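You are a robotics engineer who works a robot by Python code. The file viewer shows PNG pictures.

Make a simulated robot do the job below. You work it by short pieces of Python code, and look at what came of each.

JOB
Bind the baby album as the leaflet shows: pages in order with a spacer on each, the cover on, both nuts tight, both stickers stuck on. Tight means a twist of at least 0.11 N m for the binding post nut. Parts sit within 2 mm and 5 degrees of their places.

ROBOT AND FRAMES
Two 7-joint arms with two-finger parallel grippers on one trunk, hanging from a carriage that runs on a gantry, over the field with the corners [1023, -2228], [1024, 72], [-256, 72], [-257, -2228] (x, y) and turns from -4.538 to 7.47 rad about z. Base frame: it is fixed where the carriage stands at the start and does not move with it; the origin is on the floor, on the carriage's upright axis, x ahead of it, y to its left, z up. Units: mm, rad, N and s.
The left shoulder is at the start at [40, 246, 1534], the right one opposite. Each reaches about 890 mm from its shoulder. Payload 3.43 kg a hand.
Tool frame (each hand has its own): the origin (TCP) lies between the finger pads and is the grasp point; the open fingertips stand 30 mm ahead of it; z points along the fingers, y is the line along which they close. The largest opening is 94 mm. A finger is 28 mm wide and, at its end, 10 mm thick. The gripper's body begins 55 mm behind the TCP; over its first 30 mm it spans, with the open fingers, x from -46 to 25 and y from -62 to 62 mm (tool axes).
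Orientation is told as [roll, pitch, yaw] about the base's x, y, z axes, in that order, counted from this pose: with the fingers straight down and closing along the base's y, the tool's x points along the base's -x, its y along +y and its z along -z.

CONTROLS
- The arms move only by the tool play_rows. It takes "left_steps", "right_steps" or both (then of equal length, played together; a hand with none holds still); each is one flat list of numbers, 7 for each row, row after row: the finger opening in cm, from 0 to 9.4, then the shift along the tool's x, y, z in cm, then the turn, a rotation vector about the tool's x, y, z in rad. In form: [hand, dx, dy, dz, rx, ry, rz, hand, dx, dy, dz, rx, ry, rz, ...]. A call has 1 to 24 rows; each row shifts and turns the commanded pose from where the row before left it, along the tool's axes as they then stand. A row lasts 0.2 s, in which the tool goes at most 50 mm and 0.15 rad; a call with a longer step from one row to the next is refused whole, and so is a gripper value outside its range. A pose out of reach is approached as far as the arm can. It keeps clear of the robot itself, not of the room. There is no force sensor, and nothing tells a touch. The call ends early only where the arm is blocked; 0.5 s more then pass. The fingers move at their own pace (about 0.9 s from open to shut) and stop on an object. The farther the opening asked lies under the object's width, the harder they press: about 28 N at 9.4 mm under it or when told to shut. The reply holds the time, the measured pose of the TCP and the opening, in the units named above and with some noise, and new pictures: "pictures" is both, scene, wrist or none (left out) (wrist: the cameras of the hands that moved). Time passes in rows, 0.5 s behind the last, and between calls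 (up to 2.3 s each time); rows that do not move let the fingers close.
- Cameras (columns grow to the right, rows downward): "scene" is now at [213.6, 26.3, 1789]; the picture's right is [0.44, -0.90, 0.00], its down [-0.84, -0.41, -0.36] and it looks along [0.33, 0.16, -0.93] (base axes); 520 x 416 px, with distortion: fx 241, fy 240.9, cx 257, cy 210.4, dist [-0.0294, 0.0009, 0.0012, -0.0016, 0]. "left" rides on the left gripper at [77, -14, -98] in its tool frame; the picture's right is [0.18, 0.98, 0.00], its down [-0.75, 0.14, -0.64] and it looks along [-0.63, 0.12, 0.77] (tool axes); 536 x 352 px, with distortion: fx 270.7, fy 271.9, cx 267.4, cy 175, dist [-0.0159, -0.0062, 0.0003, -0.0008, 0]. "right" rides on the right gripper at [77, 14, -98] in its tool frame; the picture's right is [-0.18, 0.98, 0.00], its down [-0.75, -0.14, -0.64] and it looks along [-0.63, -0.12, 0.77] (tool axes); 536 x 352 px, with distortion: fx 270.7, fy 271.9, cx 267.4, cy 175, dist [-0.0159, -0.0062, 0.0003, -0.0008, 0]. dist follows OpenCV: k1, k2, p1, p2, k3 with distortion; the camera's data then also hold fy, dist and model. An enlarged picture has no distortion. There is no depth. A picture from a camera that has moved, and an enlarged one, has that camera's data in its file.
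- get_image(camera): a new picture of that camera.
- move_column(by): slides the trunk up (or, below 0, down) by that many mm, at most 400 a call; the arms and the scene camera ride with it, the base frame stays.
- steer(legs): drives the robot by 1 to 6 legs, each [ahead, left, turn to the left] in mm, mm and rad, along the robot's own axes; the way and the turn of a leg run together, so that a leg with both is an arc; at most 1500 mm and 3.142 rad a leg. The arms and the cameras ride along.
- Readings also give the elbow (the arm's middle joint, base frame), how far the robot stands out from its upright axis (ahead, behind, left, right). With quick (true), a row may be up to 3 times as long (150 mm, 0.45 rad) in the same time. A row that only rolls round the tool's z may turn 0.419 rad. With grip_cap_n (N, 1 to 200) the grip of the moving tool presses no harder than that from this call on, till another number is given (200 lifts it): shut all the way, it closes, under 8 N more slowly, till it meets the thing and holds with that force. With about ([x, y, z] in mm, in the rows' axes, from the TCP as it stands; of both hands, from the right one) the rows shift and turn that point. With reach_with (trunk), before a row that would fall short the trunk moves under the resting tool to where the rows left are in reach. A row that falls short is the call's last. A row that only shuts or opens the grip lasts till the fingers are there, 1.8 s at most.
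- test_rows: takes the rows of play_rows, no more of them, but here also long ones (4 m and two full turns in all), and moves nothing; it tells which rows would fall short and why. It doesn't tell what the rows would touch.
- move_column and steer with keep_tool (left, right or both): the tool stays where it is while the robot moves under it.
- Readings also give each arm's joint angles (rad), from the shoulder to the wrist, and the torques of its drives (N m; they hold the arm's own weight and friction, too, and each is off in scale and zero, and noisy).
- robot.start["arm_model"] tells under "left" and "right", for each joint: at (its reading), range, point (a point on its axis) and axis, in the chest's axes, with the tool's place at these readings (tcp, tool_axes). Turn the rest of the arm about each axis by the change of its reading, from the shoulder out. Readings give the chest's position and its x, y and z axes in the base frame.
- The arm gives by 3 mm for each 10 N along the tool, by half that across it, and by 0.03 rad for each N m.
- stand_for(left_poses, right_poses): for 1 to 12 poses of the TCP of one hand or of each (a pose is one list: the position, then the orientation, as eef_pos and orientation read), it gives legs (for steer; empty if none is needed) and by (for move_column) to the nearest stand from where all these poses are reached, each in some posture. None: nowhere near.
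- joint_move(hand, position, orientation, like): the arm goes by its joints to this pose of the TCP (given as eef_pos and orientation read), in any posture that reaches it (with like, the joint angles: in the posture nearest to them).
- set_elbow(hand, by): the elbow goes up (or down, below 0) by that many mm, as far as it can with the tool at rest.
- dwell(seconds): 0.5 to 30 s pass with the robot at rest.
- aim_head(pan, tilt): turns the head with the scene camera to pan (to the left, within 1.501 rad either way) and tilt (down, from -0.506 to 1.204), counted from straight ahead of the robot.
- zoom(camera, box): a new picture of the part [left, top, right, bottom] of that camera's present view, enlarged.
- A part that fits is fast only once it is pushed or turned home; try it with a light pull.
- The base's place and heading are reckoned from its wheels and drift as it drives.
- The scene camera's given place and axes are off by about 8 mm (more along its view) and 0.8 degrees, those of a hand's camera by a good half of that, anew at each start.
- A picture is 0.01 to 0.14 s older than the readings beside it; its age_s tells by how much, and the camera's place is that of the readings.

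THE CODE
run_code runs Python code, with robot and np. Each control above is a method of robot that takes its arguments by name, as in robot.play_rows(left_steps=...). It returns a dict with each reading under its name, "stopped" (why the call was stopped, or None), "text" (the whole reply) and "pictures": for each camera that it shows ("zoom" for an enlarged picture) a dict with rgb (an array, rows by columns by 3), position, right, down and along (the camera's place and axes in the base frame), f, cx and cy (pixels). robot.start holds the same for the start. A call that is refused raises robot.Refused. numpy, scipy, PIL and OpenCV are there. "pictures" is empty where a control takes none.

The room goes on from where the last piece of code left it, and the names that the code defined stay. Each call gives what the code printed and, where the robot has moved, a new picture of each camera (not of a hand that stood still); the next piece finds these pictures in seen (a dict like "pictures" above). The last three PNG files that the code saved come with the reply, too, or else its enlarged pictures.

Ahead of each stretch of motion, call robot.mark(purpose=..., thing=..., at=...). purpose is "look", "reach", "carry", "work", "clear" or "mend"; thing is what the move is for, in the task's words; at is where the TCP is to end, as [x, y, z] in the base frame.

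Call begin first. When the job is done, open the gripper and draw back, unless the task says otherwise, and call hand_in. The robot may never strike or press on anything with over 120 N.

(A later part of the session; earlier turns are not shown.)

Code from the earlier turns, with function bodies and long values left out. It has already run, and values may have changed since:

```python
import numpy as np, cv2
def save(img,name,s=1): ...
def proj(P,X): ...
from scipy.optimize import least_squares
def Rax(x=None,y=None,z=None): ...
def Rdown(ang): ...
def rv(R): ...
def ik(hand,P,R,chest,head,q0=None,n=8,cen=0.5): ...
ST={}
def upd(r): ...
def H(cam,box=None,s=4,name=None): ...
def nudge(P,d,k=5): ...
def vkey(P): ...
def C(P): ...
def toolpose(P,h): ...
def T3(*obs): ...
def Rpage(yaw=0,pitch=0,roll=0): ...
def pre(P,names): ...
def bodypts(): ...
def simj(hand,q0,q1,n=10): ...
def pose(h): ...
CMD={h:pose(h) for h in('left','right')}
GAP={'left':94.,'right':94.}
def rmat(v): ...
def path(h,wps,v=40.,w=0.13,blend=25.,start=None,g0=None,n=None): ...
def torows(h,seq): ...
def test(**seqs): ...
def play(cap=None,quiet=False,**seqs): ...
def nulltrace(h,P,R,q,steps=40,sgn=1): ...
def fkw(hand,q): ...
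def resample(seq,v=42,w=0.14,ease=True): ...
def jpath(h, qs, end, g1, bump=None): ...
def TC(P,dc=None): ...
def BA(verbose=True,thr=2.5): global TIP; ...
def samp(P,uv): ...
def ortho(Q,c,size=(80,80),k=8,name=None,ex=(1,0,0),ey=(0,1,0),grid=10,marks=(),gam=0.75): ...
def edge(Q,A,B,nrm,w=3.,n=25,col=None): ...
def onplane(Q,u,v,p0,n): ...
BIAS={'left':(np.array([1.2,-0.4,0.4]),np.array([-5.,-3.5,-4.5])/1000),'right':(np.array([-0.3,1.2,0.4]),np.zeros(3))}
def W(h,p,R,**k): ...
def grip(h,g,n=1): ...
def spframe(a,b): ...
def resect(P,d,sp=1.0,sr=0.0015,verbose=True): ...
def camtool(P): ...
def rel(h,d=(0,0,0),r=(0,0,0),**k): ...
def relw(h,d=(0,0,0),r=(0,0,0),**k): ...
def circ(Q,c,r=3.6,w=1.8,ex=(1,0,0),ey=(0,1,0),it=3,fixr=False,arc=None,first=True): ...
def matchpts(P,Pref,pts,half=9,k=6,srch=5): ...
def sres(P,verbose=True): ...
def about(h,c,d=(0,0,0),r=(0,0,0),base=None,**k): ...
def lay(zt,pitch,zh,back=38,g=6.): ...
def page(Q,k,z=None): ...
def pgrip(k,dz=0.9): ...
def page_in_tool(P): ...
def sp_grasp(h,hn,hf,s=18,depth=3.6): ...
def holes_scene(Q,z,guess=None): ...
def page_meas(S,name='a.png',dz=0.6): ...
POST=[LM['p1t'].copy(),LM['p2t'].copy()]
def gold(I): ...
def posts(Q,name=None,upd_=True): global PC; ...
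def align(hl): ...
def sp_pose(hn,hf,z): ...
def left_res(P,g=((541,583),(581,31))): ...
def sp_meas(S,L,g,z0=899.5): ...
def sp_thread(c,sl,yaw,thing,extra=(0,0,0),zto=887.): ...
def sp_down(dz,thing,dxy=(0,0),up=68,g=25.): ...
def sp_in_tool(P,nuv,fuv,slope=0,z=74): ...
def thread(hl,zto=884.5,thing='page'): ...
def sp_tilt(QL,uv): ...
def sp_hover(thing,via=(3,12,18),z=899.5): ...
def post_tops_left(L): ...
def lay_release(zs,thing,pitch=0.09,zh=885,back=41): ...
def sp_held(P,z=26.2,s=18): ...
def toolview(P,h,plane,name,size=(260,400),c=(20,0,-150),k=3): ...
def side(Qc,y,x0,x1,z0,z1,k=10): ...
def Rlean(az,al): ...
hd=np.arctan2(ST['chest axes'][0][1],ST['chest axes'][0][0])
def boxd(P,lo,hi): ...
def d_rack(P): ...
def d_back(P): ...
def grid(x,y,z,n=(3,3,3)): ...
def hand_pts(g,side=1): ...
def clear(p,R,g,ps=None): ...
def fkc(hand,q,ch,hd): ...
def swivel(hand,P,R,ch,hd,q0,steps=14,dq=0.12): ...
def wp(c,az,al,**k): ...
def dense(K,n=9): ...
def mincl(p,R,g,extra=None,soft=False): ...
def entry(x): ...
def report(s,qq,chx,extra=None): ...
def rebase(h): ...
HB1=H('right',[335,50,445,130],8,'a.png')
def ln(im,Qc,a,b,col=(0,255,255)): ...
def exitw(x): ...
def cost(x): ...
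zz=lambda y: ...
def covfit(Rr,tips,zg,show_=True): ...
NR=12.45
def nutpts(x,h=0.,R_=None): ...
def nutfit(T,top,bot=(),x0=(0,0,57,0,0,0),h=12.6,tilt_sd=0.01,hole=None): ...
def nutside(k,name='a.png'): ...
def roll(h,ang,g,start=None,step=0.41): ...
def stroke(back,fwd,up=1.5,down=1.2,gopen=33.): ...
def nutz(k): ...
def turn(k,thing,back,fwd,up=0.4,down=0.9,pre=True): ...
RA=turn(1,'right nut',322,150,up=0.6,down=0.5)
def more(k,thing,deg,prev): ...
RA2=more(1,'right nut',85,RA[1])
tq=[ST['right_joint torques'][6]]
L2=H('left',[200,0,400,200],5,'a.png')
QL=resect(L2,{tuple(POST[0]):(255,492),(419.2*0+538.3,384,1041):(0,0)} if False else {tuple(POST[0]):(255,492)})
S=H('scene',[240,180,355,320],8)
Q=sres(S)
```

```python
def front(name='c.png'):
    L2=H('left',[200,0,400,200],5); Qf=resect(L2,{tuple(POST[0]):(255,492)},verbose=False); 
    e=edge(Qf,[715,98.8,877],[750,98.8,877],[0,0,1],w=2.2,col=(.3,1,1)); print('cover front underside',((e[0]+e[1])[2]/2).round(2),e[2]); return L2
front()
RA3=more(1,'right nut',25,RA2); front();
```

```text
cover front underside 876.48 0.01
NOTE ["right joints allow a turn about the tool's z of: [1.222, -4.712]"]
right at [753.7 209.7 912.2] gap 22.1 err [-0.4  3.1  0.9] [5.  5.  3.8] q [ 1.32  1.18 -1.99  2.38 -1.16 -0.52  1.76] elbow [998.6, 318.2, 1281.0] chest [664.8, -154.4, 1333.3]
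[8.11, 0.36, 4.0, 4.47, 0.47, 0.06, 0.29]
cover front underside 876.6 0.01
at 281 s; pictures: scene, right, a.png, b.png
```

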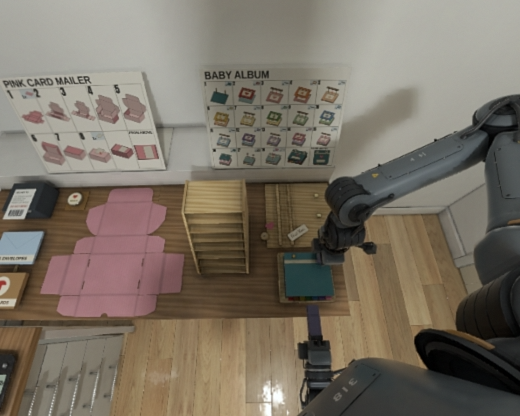

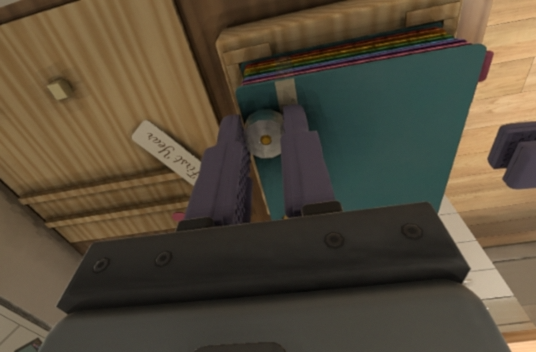

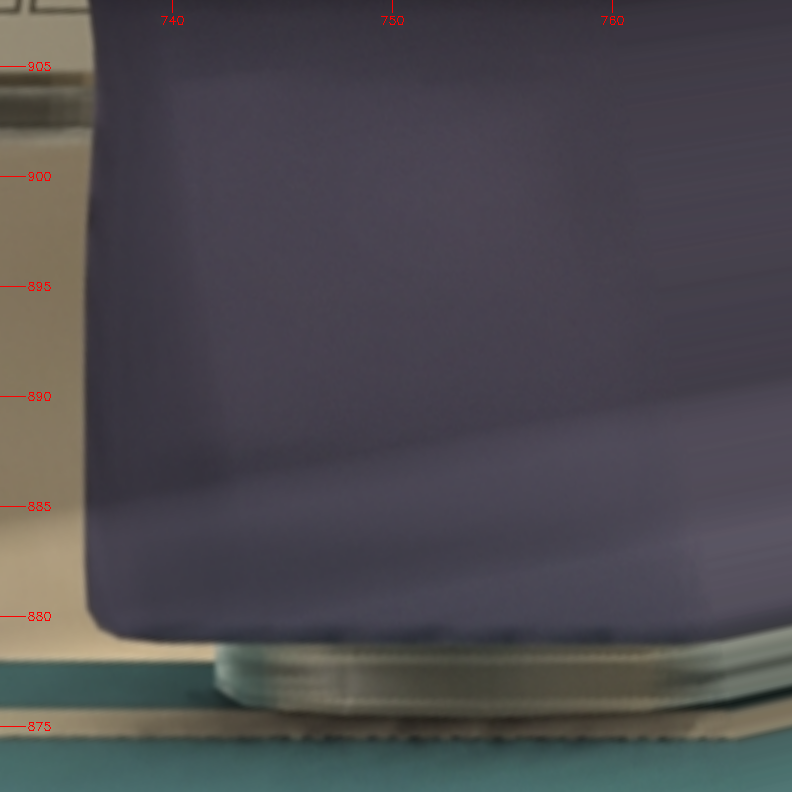

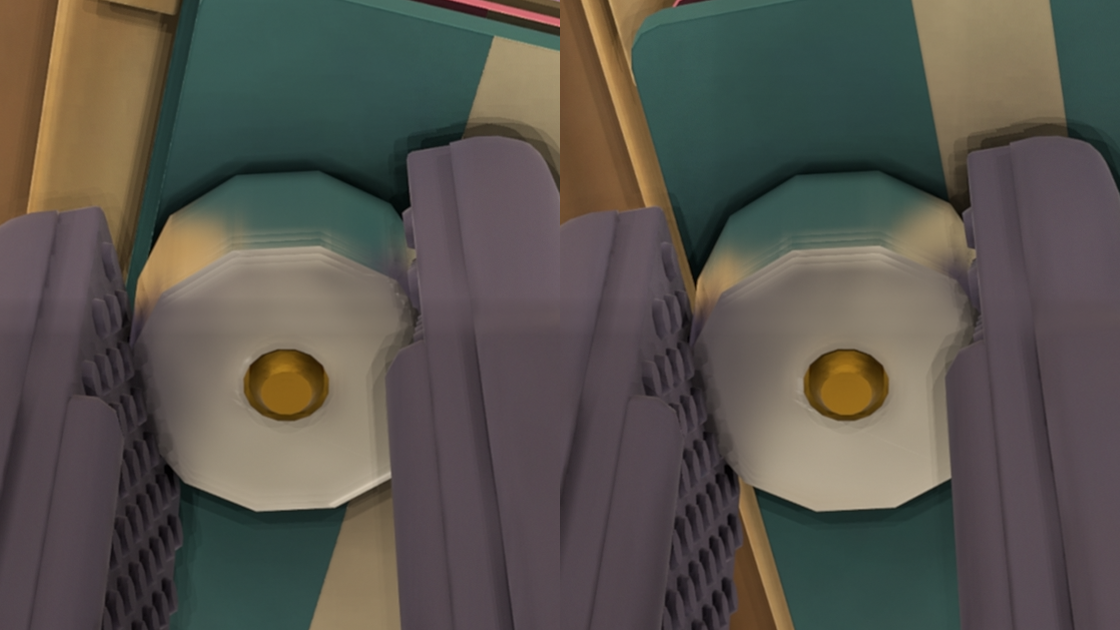

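```python
RA4=more(1,'right nut',55,RA3); front();
```

```text
NOTE ["right joints allow a turn about the tool's z of: [0.175, -5.76]"]
right at [753.4 209.7 912. ] gap 22.2 err [-0.7  3.1  0.7] [2.5 2.4 3.8] q [ 1.26  1.18 -1.93  2.37 -1.18 -0.54  2.71] elbow [999.5, 316.6, 1279.4] chest [664.2, -154.0, 1338.2]
[9.27, 2.48, 4.62, 6.04, 0.4, -0.06, 0.54]
cover front underside 877.0 0.05
at 283 s; pictures: scene, right, a.png, b.png
```

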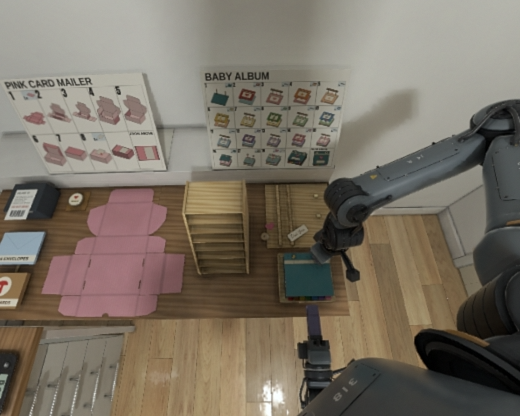

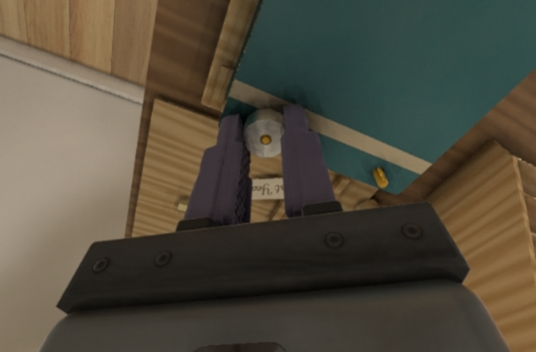

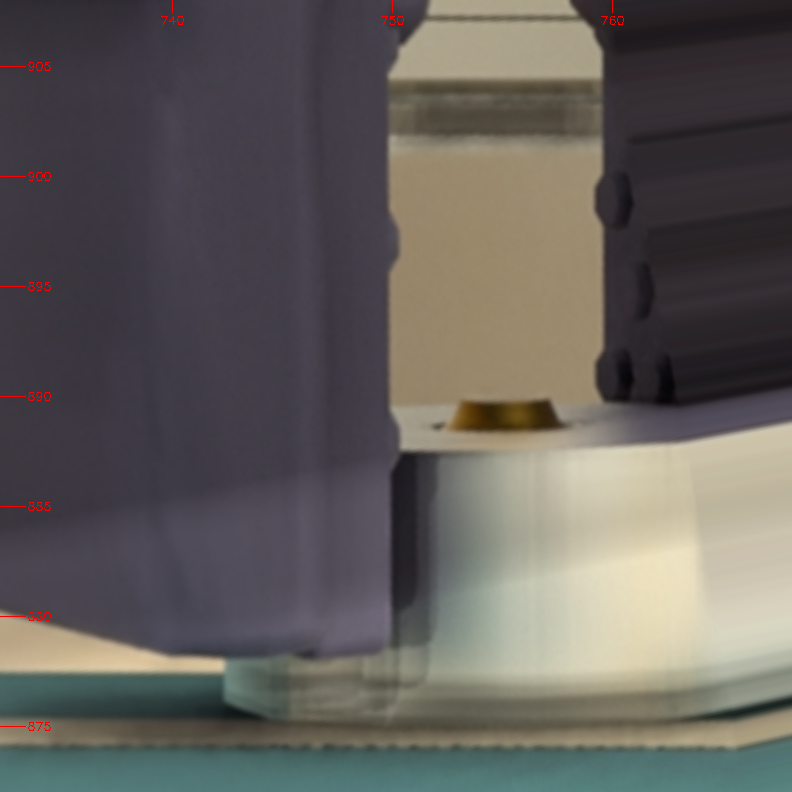

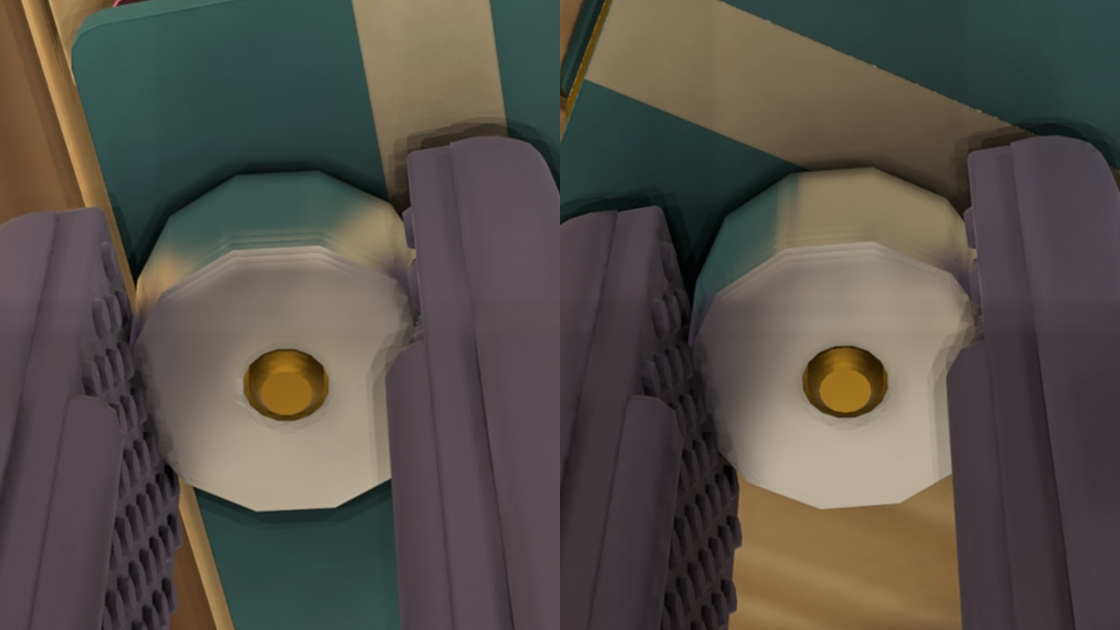

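```python
QH=C(HB1)
def wnut(x,h=0.):
    a=np.radians(15+30*np.arange(12)); return x[:3]+np.c_[NR*np.cos(a),NR*np.sin(a),-h+0*a]@rmat(x[3:6]).T
top=np.array([(495,443),(504,477),(538,491),(590,488),(688,432),(710,388)],float); bot=np.array([(466,378),(481,336),(582,273),(637,270),(673,293)],float)
best=None
for ph in np.arange(0,.52,.1):
    def f(x):
        a=proj(QH,wnut(x)); b=proj(QH,wnut(x,12)); return np.r_[np.ravel([a[np.linalg.norm(a-u,axis=1).argmin()]-u for u in top]+[b[np.linalg.norm(b-u,axis=1).argmin()]-u for u in bot]),3*(proj(QH,x[:3])-[601,416]),x[2]-814.5]
    s=least_squares(f,[591.2,297.8,814.5,0,-.22,ph],loss='soft_l1')
    if best is None or s.cost<best.cost: best=s
xb=best.x; ax=rmat(xb[3:])@[0,0,1.]; print(xb,best.cost,'axis',ax,'lowest',wnut(xb,12)[:,2].min())
im=HB1['rgb'].copy()
for h in(0,12): cv2.polylines(im,[proj(QH,wnut(xb,h)).round().astype(np.int32)],True,(0,255,255),1)
save(im,'a.png')
ch0=np.array(ST['chest position']); qn=np.array(ST['right_joint angles'])
for lean in(0,0.05,0.1):
    Rn=Rlean(0,lean); tn=np.array([592.5,297.8,807.5])-Rn@[0,0,30]; o=ik('right',tn,Rn,ch0,hd,q0=qn); print(lean,o[0][1].round(2),clear(tn,Rn,36,fkc('right',o[0][1],ch0,hd)[2]))
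```

```text
[590.094 297.897 814.032   0.002  -0.269  -0.134] 14.49607408476401 axis [-0.265  0.016  0.964] lowest 799.2171572994861
0 [ 1.29  0.66 -1.96  1.72 -1.04 -0.3   1.64] {'fing': (40, 'wall'), 'rail': (29, 'wall'), 'box': (8, 'wall'), 'cam': (116, 'wall'), 'flange': (16, 'wall'), 'j6': (2, 'wall'), 'j5': (23, 'wall'), 'fore': (33, 'wall'), 'elbow': (247, 'leaf')}
0.05 [ 1.25  0.72 -1.91  1.75 -1.01 -0.33  1.6 ] {'fing': (40, 'wall'), 'rail': (33, 'wall'), 'box': (12, 'wall'), 'cam': (122, 'wall'), 'flange': (23, 'wall'), 'j6': (13, 'wall'), 'j5': (33, 'wall'), 'fore': (43, 'wall'), 'elbow': (245, 'leaf')}
0.1 [ 1.21  0.77 -1.86  1.77 -0.97 -0.36  1.54] {'fing': (40, 'wall'), 'rail': (38, 'wall'), 'box': (17, 'wall'), 'cam': (128, 'wall'), 'flange': (29, 'wall'), 'j6': (24, 'wall'), 'j5': (44, 'wall'), 'fore': (54, 'wall'), 'elbow': (245, 'leaf')}
at 283 s; pictures: a.png
```

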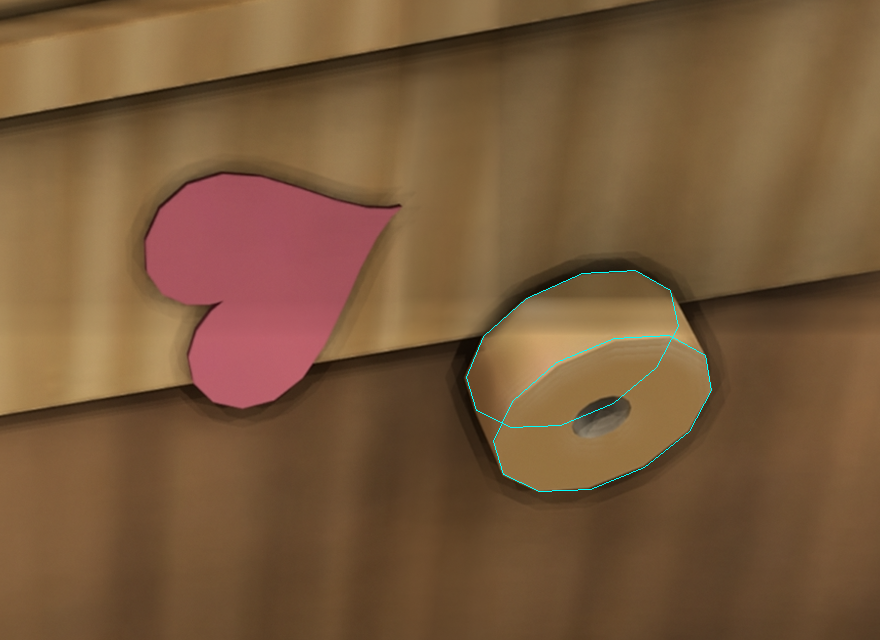

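```python
BIAS['right']=(np.array([0.,2.4,0.8]),np.array([0.004,0.004,0.]))
p,R=CMD['right']; Rn=Rlean(0,0.055); tn=np.array([593,297.8,807.3])-Rn@[0,0,30]
s0=[(p,R,36.)]
s=path('right',[dict(p=p+[0,0,30],R=R,g=36,b=12,v=24),W('right',[660,275,935],Rlean(-0.25,0.03),g=36,b=45),W('right',tn-38*Rn[:,2]+[3,0,0],Rn,g=36,v=26)],start=(p,R),g0=36.,w=0.125)
print([round(mincl(a+BIAS['right'][0],b,36)) for a,b,_ in s],[(a+b@[0,0,30]).round().tolist() for a,b,_ in s])
r=test(right=s0+s)
if 'short' not in r['text']:
    robot.mark(purpose='clear',thing='right nut',at=list(p+[0,0,30])); play(right=s0+[s0[0]],quiet=True)
    robot.mark(purpose='reach',thing='left nut',at=list(tn)); play(right=s)
    Rr=H('right',[210,50,330,170],7,'a.png'); L2=H('left',[200,0,340,140],7,'b.png'); S=H('scene',[240,180,355,320],8,'c.png'); front();
```

```text
[160, 159, 145, 128, 112, 97, 81, 67, 54, 40, 25, 18] [[754.0, 206.0, 893.0], [750.0, 209.0, 909.0], [736.0, 219.0, 910.0], [720.0, 230.0, 909.0], [705.0, 241.0, 908.0], [689.0, 252.0, 906.0], [672.0, 263.0, 902.0], [655.0, 272.0, 894.0], [640.0, 280.0, 884.0], [624.0, 286.0, 870.0], [607.0, 292.0, 853.0], [598.0, 295.0, 844.0]]
13 rows: every row is in reach
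NOTE ["right joints allow a turn about the tool's z of: [0.175, -5.76]"]
NOTE ["right joints allow a turn about the tool's z of: [1.396, -4.887]"]
right at [599.3 298.5 876.3] gap 36.6 err [-0.4  3.1  1.9] [ 3.  -4.  -1.5] q [ 1.33  0.76 -1.9   1.85 -1.08 -0.3   1.66] elbow [863.3, 354.7, 1265.2] chest [663.9, -153.7, 1336.3]
cover front underside 877.0 0.05
at 287 s; pictures: scene, right, a.png, b.png, c.png
```

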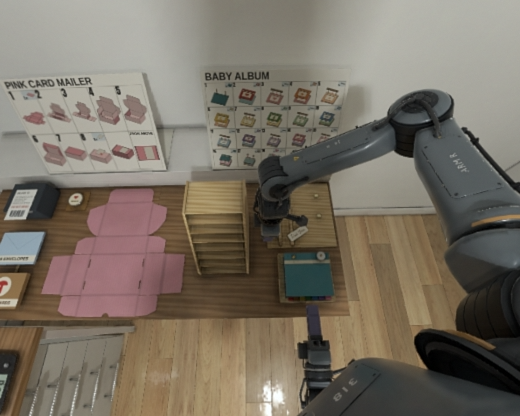

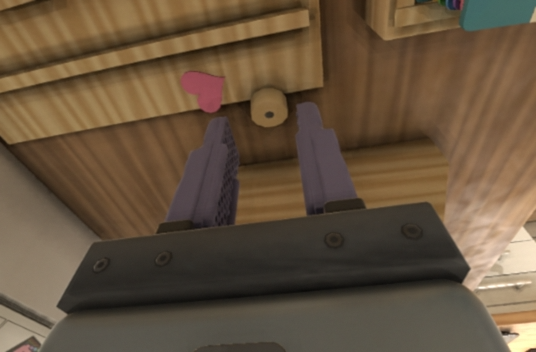

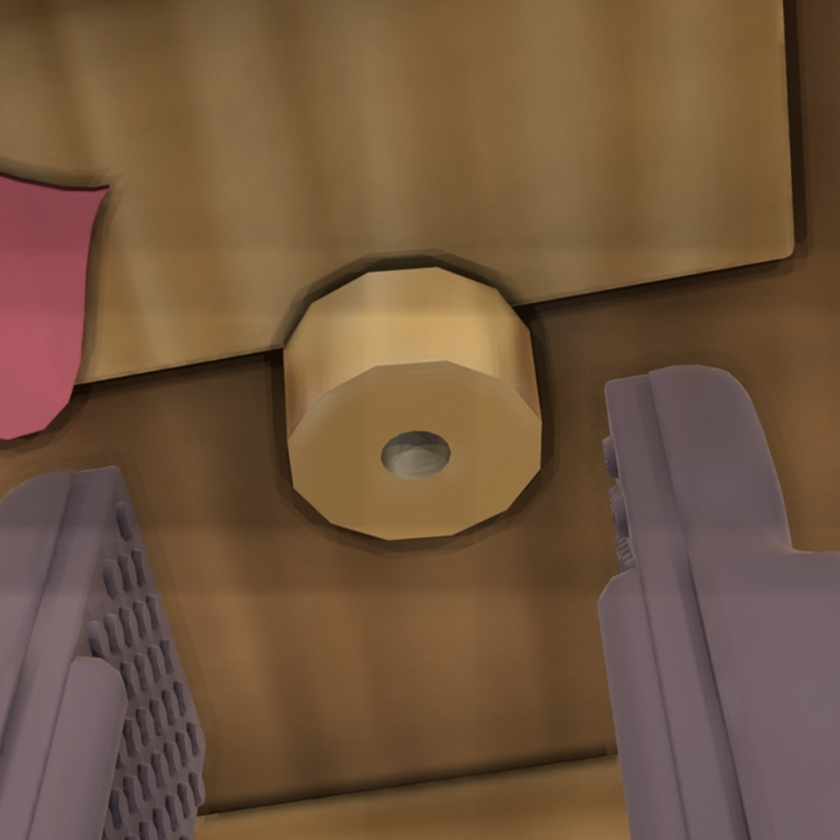

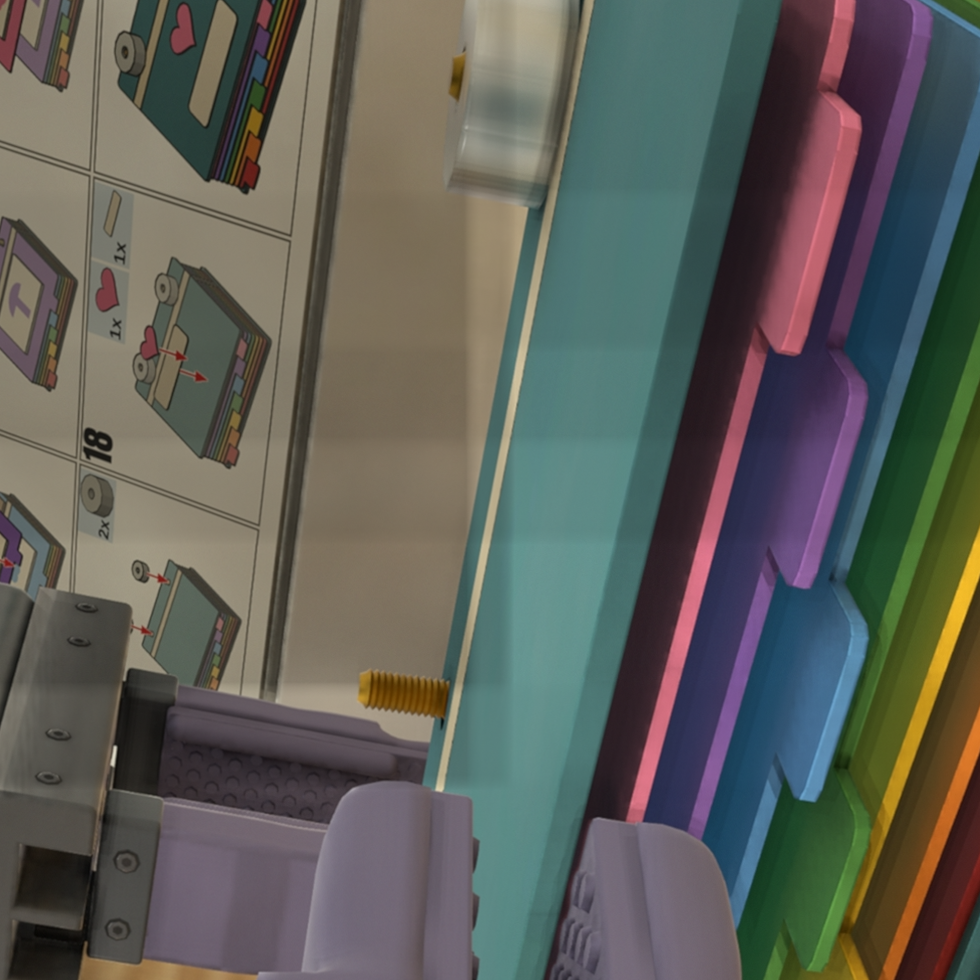

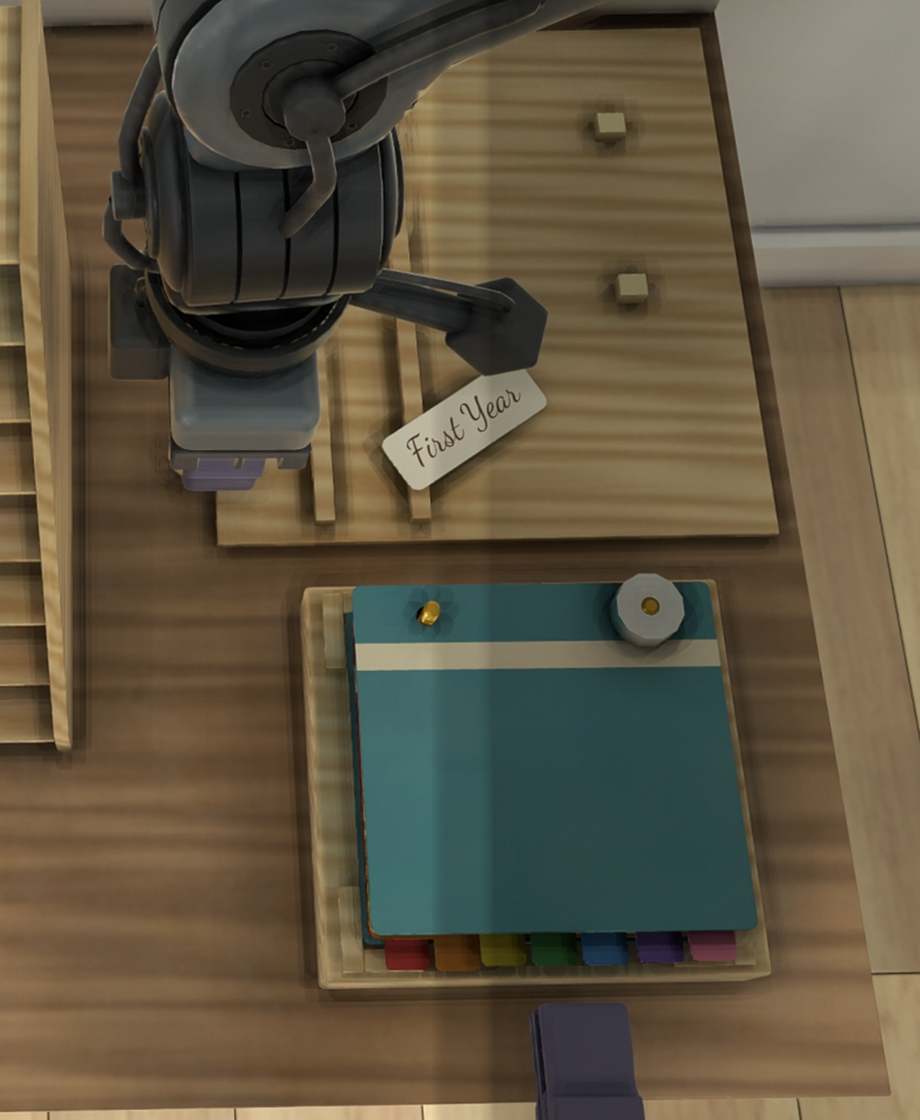

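```python
T=TC(Rr); c=onplane(T,415,454,[0,0,61],[0,0,1.]); best=None
def nutfit2(T,top,bot,hole,x0):
    top=np.array(top,float); bot=np.array(bot,float).reshape(-1,2); best=None
    for ph in np.arange(0,.52,.13):
        def f(x):
            a=proj(T,nutpts(x)); b=proj(T,nutpts(x,12.)); return np.r_[np.ravel([a[np.linalg.norm(a-u,axis=1).argmin()]-u for u in top]+[b[np.linalg.norm(b-u,axis=1).argmin()]-u for u in bot]),2*(proj(T,x[:3])-hole)]
        s=least_squares(f,np.r_[x0[:5],ph],loss='soft_l1')
        if best is None or s.cost<best.cost: best=s
    x=best.x; print('nut',x.round(3),'axis',rmat(x[3:])@[0,0,1.],'res',np.linalg.norm(best.fun.reshape(-1,2),axis=1).round(1)); return x
xn=nutfit2(T,[(445,361),(378,364),(320,394),(288,442),(293,488),(330,524),(389,540),(456,535),(511,508),(541,468),(540,420),(505,381)],[(437,267),(370,272),(313,301),(284,350),(495,288),(529,326)],(415,454),np.r_[c,0,.3])
p,R=pose('right'); print('world',p+R@xn[:3],R@rmat(xn[3:])@[0,0,-1.],'lowest',(p+nutpts(xn,12)@R.T)[:,2].min())
HB2=H('right',[170,55,240,125],12,'a.png')
```

```text
nut [-6.135  1.007 61.607  0.024  0.336  0.125] axis [ 0.33  -0.003  0.944] res [2.3 3.3 3.8 1.4 1.5 2.2 0.5 3.4 3.6 0.7 1.4 2.5 0.7 2.1 2.6 0.4 1.1 3.9 1.8]
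world [590.276 297.446 815.05 ] [-0.285 -0.001  0.958] lowest 800.028396842465
at 287 s; pictures: a.png
```

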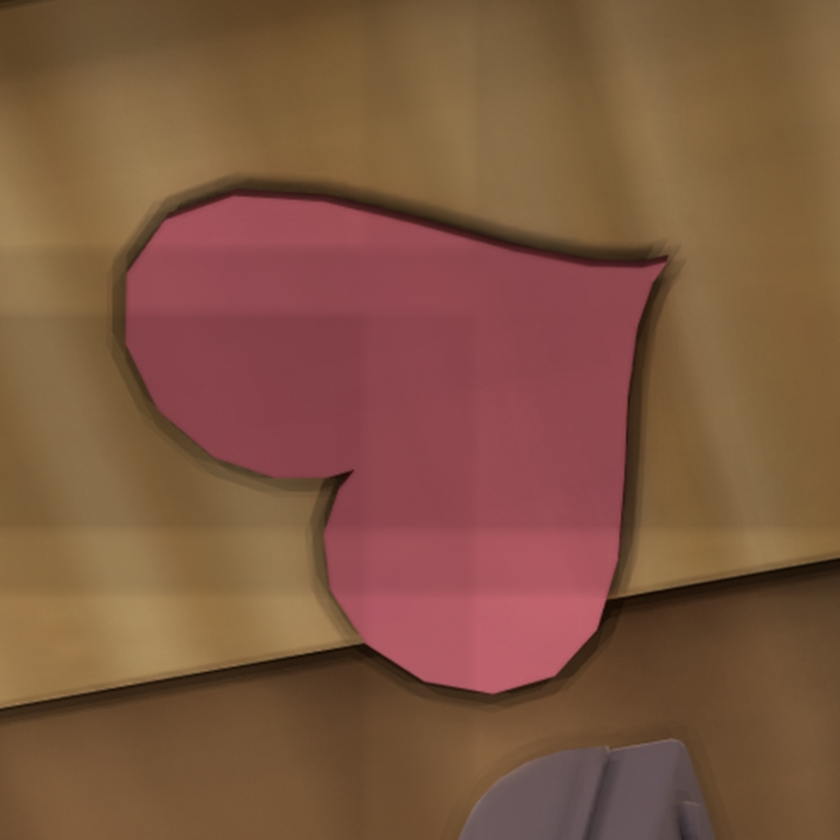

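```python
s=path('right',[rel('right',[-2.5,1.0,16],g=34,v=14,b=6),rel('right',[-2.5,1.0,39.9],g=34,v=14)]); p,R,_=s[-1]
s+=[(p,R,34.),(p,R,0.)]
robot.mark(purpose='reach',thing='left nut',at=list(p)); play(right=s)
Rr=H('right',[225,85,305,175],10,'a.png'); T=TC(Rr)
```

```text
NOTE ["right joints allow a turn about the tool's z of: [1.571, -4.887]"]
right at [596.  296.8 836.7] gap 23.7 err [0.8 2.6 2. ] [ 3.   6.  -2.5] q [ 1.25  0.72 -1.92  1.76 -1.   -0.33  1.59] elbow [854.8, 348.9, 1240.4] chest [663.8, -153.6, 1336.3]
at 288 s; pictures: scene, right, a.png
```

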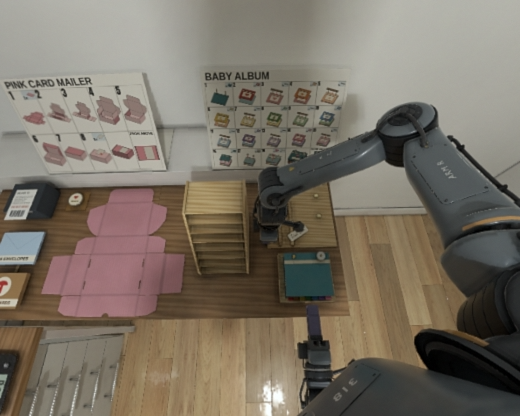

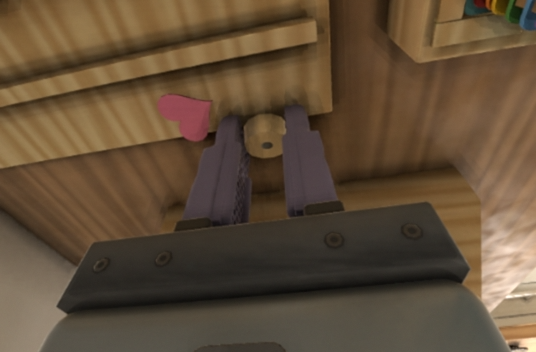

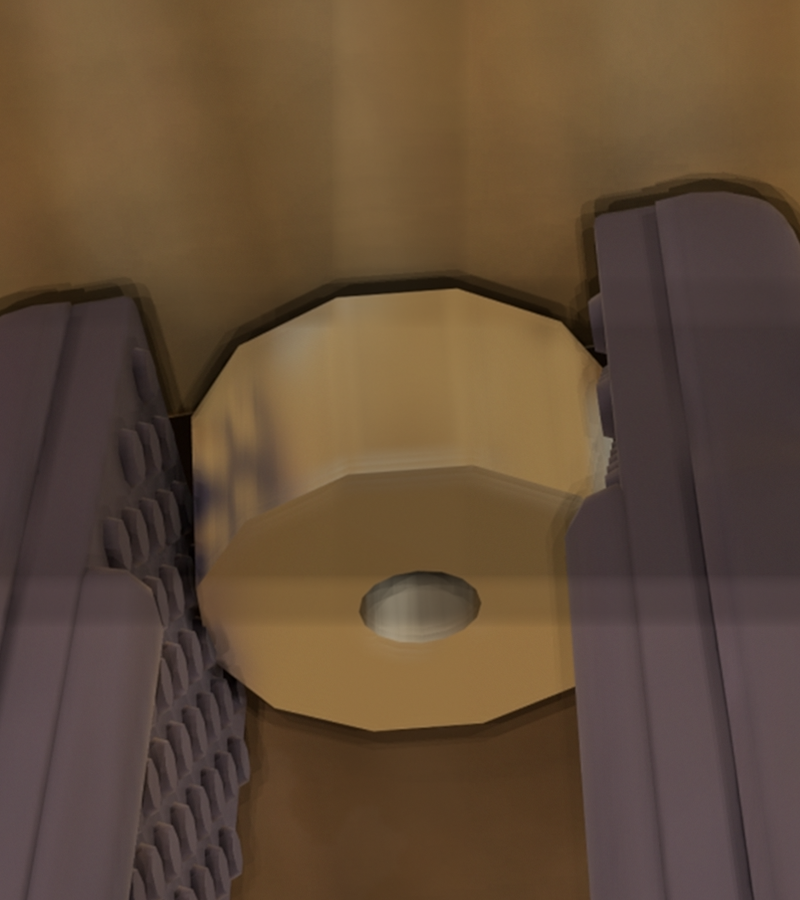

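```python
xn=nutfit2(T,[(471,466),(349,474),(247,521),(197,590),(276,708),(374,732),(483,723)],[(456,289),(337,297),(238,344),(192,417),(561,321)],(420,607),np.r_[-3.5,0,21.5,0,.33])
axn=rmat(xn[3:])@[0,0,1.]; NB=xn[:3]+12*axn
xt=np.array([1.,0,0]); xt=xt-(xt@axn)*axn; Bn=Rax(x=xt,z=axn)
az2=np.radians(110); Rh=Rdown(az2)@Bn.T; ph_=np.array([POST[0][0],POST[0][1]-1.2,897.0])-Rh@NB; print(ph_,Rh@axn)
BIAS['right']=(np.array([0.,2.2,1.0]),np.array([0.005,0.004,-0.002]))
Rm=lambda a,k:Rdown(a)@rmat(k*rv(Bn.T))
s=path('right',[W('right',[606,294,862],Rm(0.12,.25),b=14),W('right',[655,262,940],Rm(0.95,.7),b=30),W('right',ph_+[0,3,8],Rm(az2-0.15,1),b=5),W('right',ph_,Rh)],w=0.13)
rows=np.array(torows('right',s)).reshape(-1,7); print(np.linalg.norm(rows[:,4:],axis=1).max()); print([(a+b@NB).round().tolist() for a,b,_ in s],[round(mincl(a+BIAS['right'][0],b,25)) for a,b,_ in s])
r=test(right=s)
if 'short' not in r['text'] and min(mincl(a+BIAS['right'][0],b,25) for a,b,_ in s)>10:
    robot.mark(purpose='carry',thing='left nut',at=list(ph_)); play(right=s)
    Rr=H('right',[215,50,315,175],8,'b.png'); QL=nutside(0); R5=H('right',[60,0,340,190],4,'c.png')
```

```text
nut [-3.333  0.058 21.245  0.028  0.351  0.132] axis [ 0.344 -0.004  0.939] res [2.7 0.9 1.1 1.  0.7 0.9 0.2 0.9 0.7 2.2 0.4 0.7 0.7]
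[670.457 219.337 927.798] [ 0. -0. -1.]
0.1517565916683158
[[599.0, 293.0, 816.0], [607.0, 289.0, 833.0], [615.0, 283.0, 847.0], [622.0, 277.0, 859.0], [629.0, 271.0, 871.0], [636.0, 265.0, 883.0], [642.0, 260.0, 892.0], [647.0, 255.0, 898.0], [652.0, 248.0, 902.0], [656.0, 241.0, 905.0], [661.0, 232.0, 906.0], [664.0, 225.0, 905.0], [668.0, 219.0, 905.0], [672.0, 212.0, 904.0], [674.0, 208.0, 900.0], [674.0, 207.0, 896.0]] [18, 25, 32, 39, 47, 55, 60, 63, 65, 68, 70, 74, 74, 69, 65, 63]
16 rows: every row is in reach
Traceback (most recent call last):
  File "code177", line 12, in <module>
    robot.mark(purpose='carry',thing='left nut',at=list(ph_)); play(right=s)
                                                               ~~~~^^^^^^^^^
  File "code17", line 45, in play
    r=upd(robot.play_rows(**kw))
          ~~~~~~~~~~~~~~~^^^^^^
Refused: row 11 steps farther than a row can; nothing moved
at 288 s; pictures: scene
```

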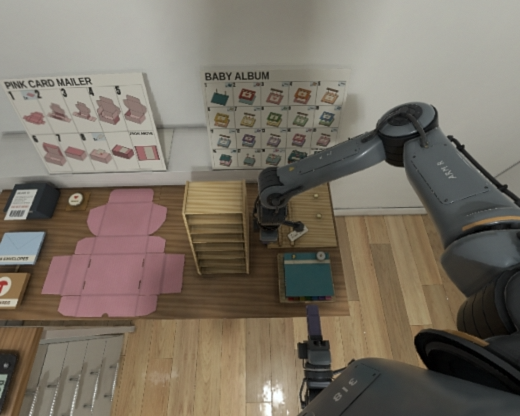

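```python
def smooth(h,wps,v=40,w=0.14,**k):
    s=path(h,wps,v=v,w=w,n=150,**k); st=k.get('start',CMD[h]); return resample([(st[0],st[1],k.get('g0',GAP[h]))]+s,v=v,w=w)
s=smooth('right',[W('right',[606,294,862],Rm(0.12,.25),b=14),W('right',[655,262,940],Rm(0.95,.7),b=30),W('right',ph_+[0,3,8],Rm(az2-0.15,1),b=5),W('right',ph_,Rh)],v=24,w=0.14)
rows=np.array(torows('right',s)).reshape(-1,7); print(len(s),np.linalg.norm(rows[:,4:],axis=1).max(),min(mincl(a+BIAS['right'][0],b,25) for a,b,_ in s))
robot.mark(purpose='carry',thing='left nut',at=list(ph_)); play(right=s)
Rr=H('right',[215,50,315,175],8,'b.png'); QL=nutside(0); R5=H('right',[200,0,480,190],4,'c.png')
```

```text
16 0.1315025065093552 17.178703156426423
NOTE ["right joints allow a turn about the tool's z of: [3.142, -2.967]"]
right at [670.1 221.4 926.5] gap 23.7 err [-0.4  4.3 -0.3] [ 7.3 -0.8 -1.3] q [ 1.53  0.83 -2.07  2.06 -1.16  0.09 -0.12] elbow [885.2, 360.7, 1309.5] chest [663.8, -153.7, 1336.1]
at 292 s; pictures: scene, right, b.png, a.png, c.png
```

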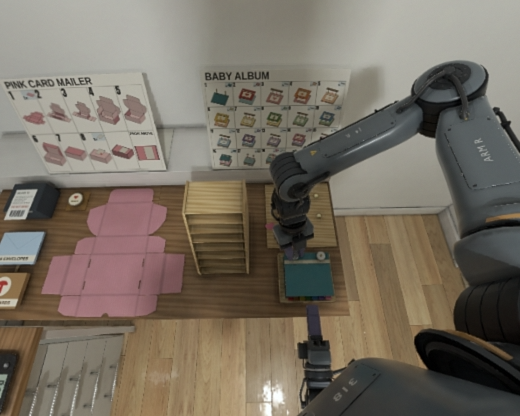

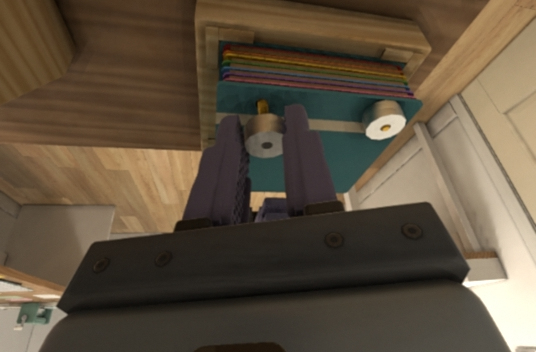

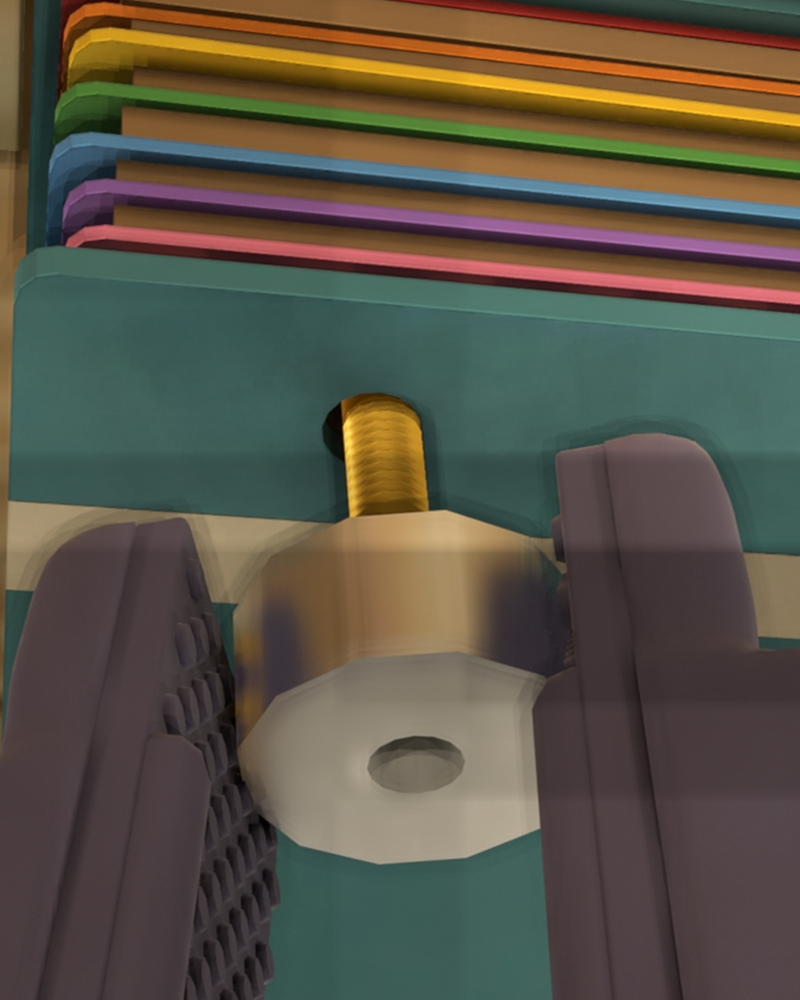

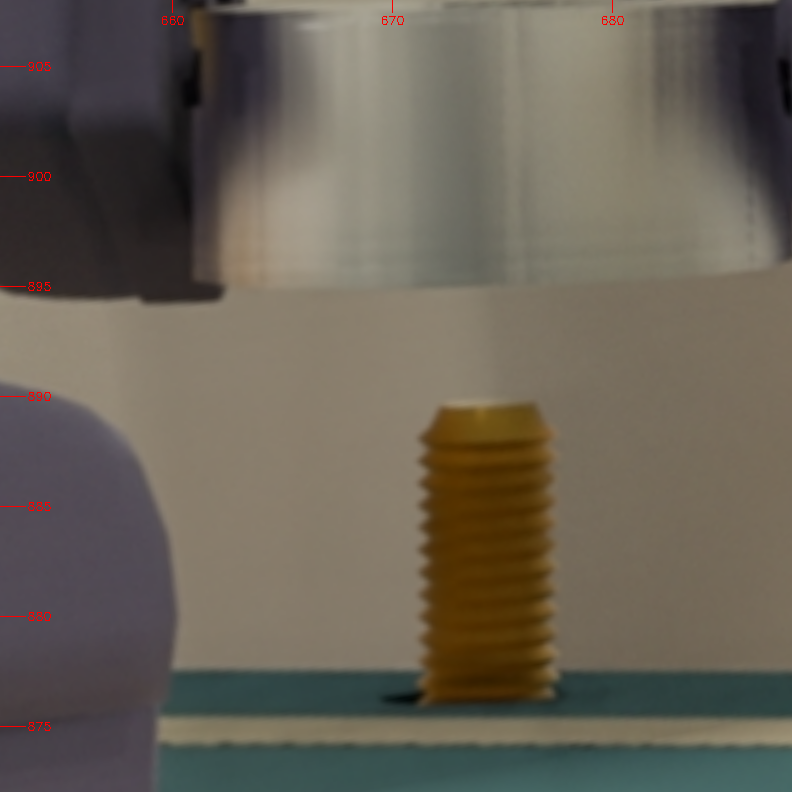

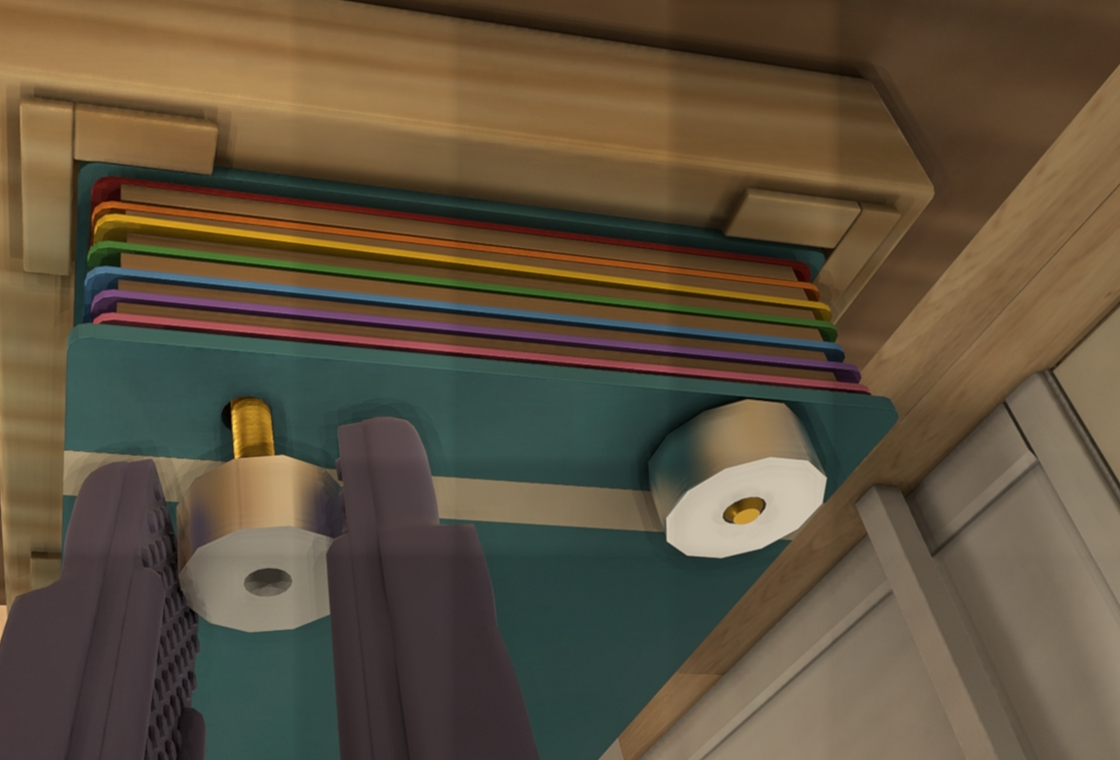

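```python
p,R=pose('right'); T5=TC(R5); T=TC(Rr); up=R.T@[0,0,1.]; RZ=H('right',[372,112,402,142],24,'a.png'); TZ=TC(RZ)
ex=R.T@[1.,0,0]; ey=R.T@[0,1.,0]
for gp in(5.4,5.9,6.4):
    P0=NB-up*gp; c=circ(TZ,onplane(T5,746,515,P0,up),r=2.0,w=.6,ex=ex,ey=ey,fixr=True); o=R@(c[0]-NB)+(POST[0]-POST[1]); print(gp,c,'left post from nut (world)',o)
    Pc=NB-up*(gp+13.3); a=onplane(T,381,394,Pc,up); print('   rear of post at cover',R@(a-NB))
im=Rr['rgb'].copy()
for d in(5.9+4,5.9+8,5.9+13.3): cv2.polylines(im,[proj(T,np.array([NB-up*d+3*(np.cos(t)*ex+np.sin(t)*ey) for t in np.linspace(0,6.3,50)])).round().astype(np.int32)],True,(0,255,255),1)
save(im[350:600,250:520].repeat(3,0).repeat(3,1),'b.png')
```

```text
5.4 (array([-22.219,  73.929,  47.43 ]), 2.0, 0.07) left post from nut (world) [-1.34   0.667 -5.4  ]
   rear of post at cover [ -1.343   4.397 -18.7  ]
5.9 (array([-22.705,  74.195,  48.143]), 2.0, 0.04) left post from nut (world) [-0.845  0.101 -5.9  ]
   rear of post at cover [ -1.234   3.917 -19.2  ]
6.4 (array([-23.185,  74.459,  48.854]), 2.0, 0.04) left post from nut (world) [-0.353 -0.459 -6.4  ]
   rear of post at cover [ -1.124   3.437 -19.7  ]
at 292 s; pictures: a.png, b.png
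```

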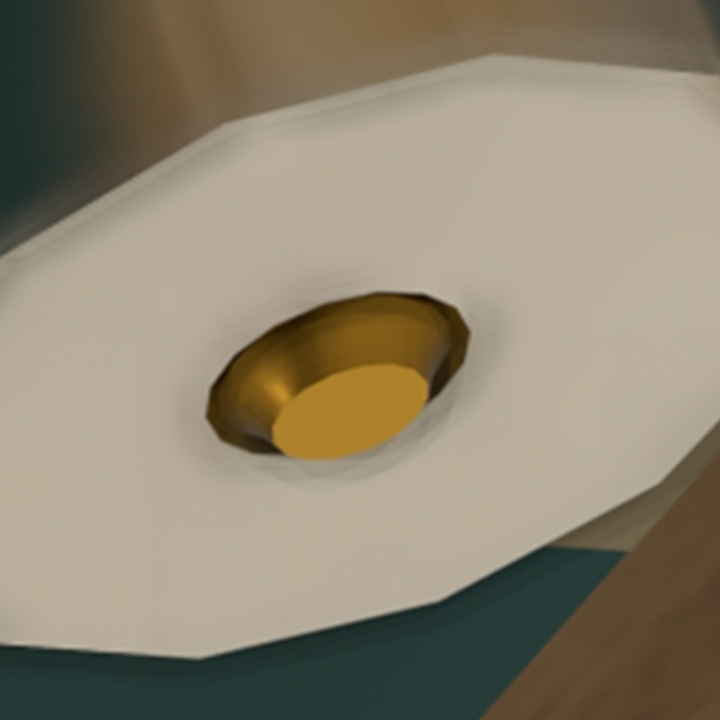

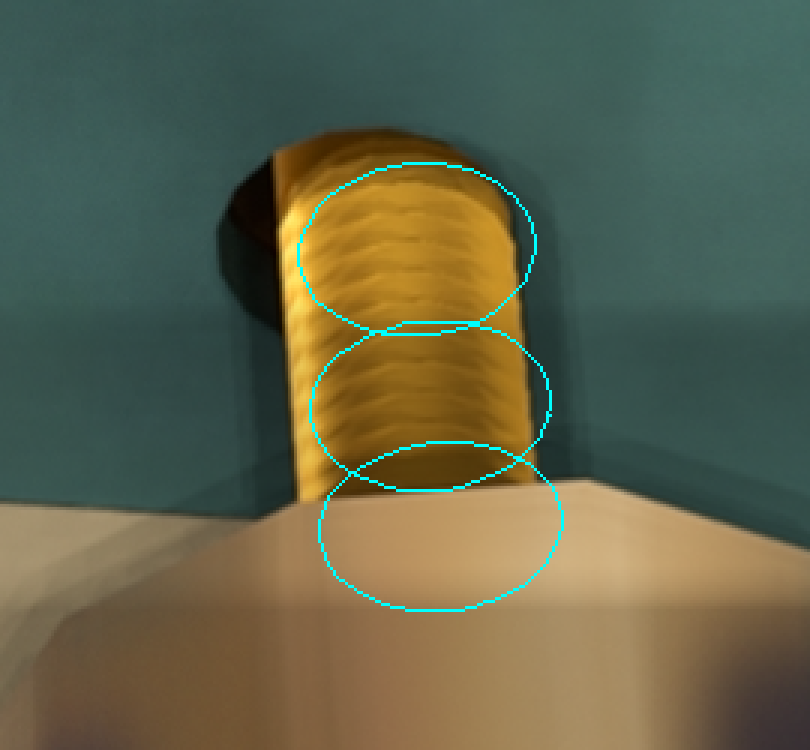

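```python
d=np.array([-0.45,0.1,0])
s=path('right',[relw('right',d+[0,0,-2.5],t=1.0,b=0),relw('right',d+[0,0,-15.6],v=4)])
robot.mark(purpose='carry',thing='left nut',at=list(s[-1][0])); play(right=s)
QL=nutside(0); print(ST['right_joint torques']); Rr=H('right',[225,85,305,175],8,'b.png')
```

```text
NOTE ["right joints allow a turn about the tool's z of: [3.142, -2.967]"]
right at [669.4 218.3 912.5] gap 23.7 err [-0.6  1.1  1.3] [ 6.4  1.8 -4.4] q [ 1.5   0.82 -2.07  2.03 -1.14  0.06 -0.14] elbow [884.7, 359.6, 1301.9] chest [663.8, -153.7, 1336.0]
[12.08, -0.11, 4.58, 2.46, -0.2, 0.35, 0.11]
at 293 s; pictures: scene, right, a.png, b.png
```

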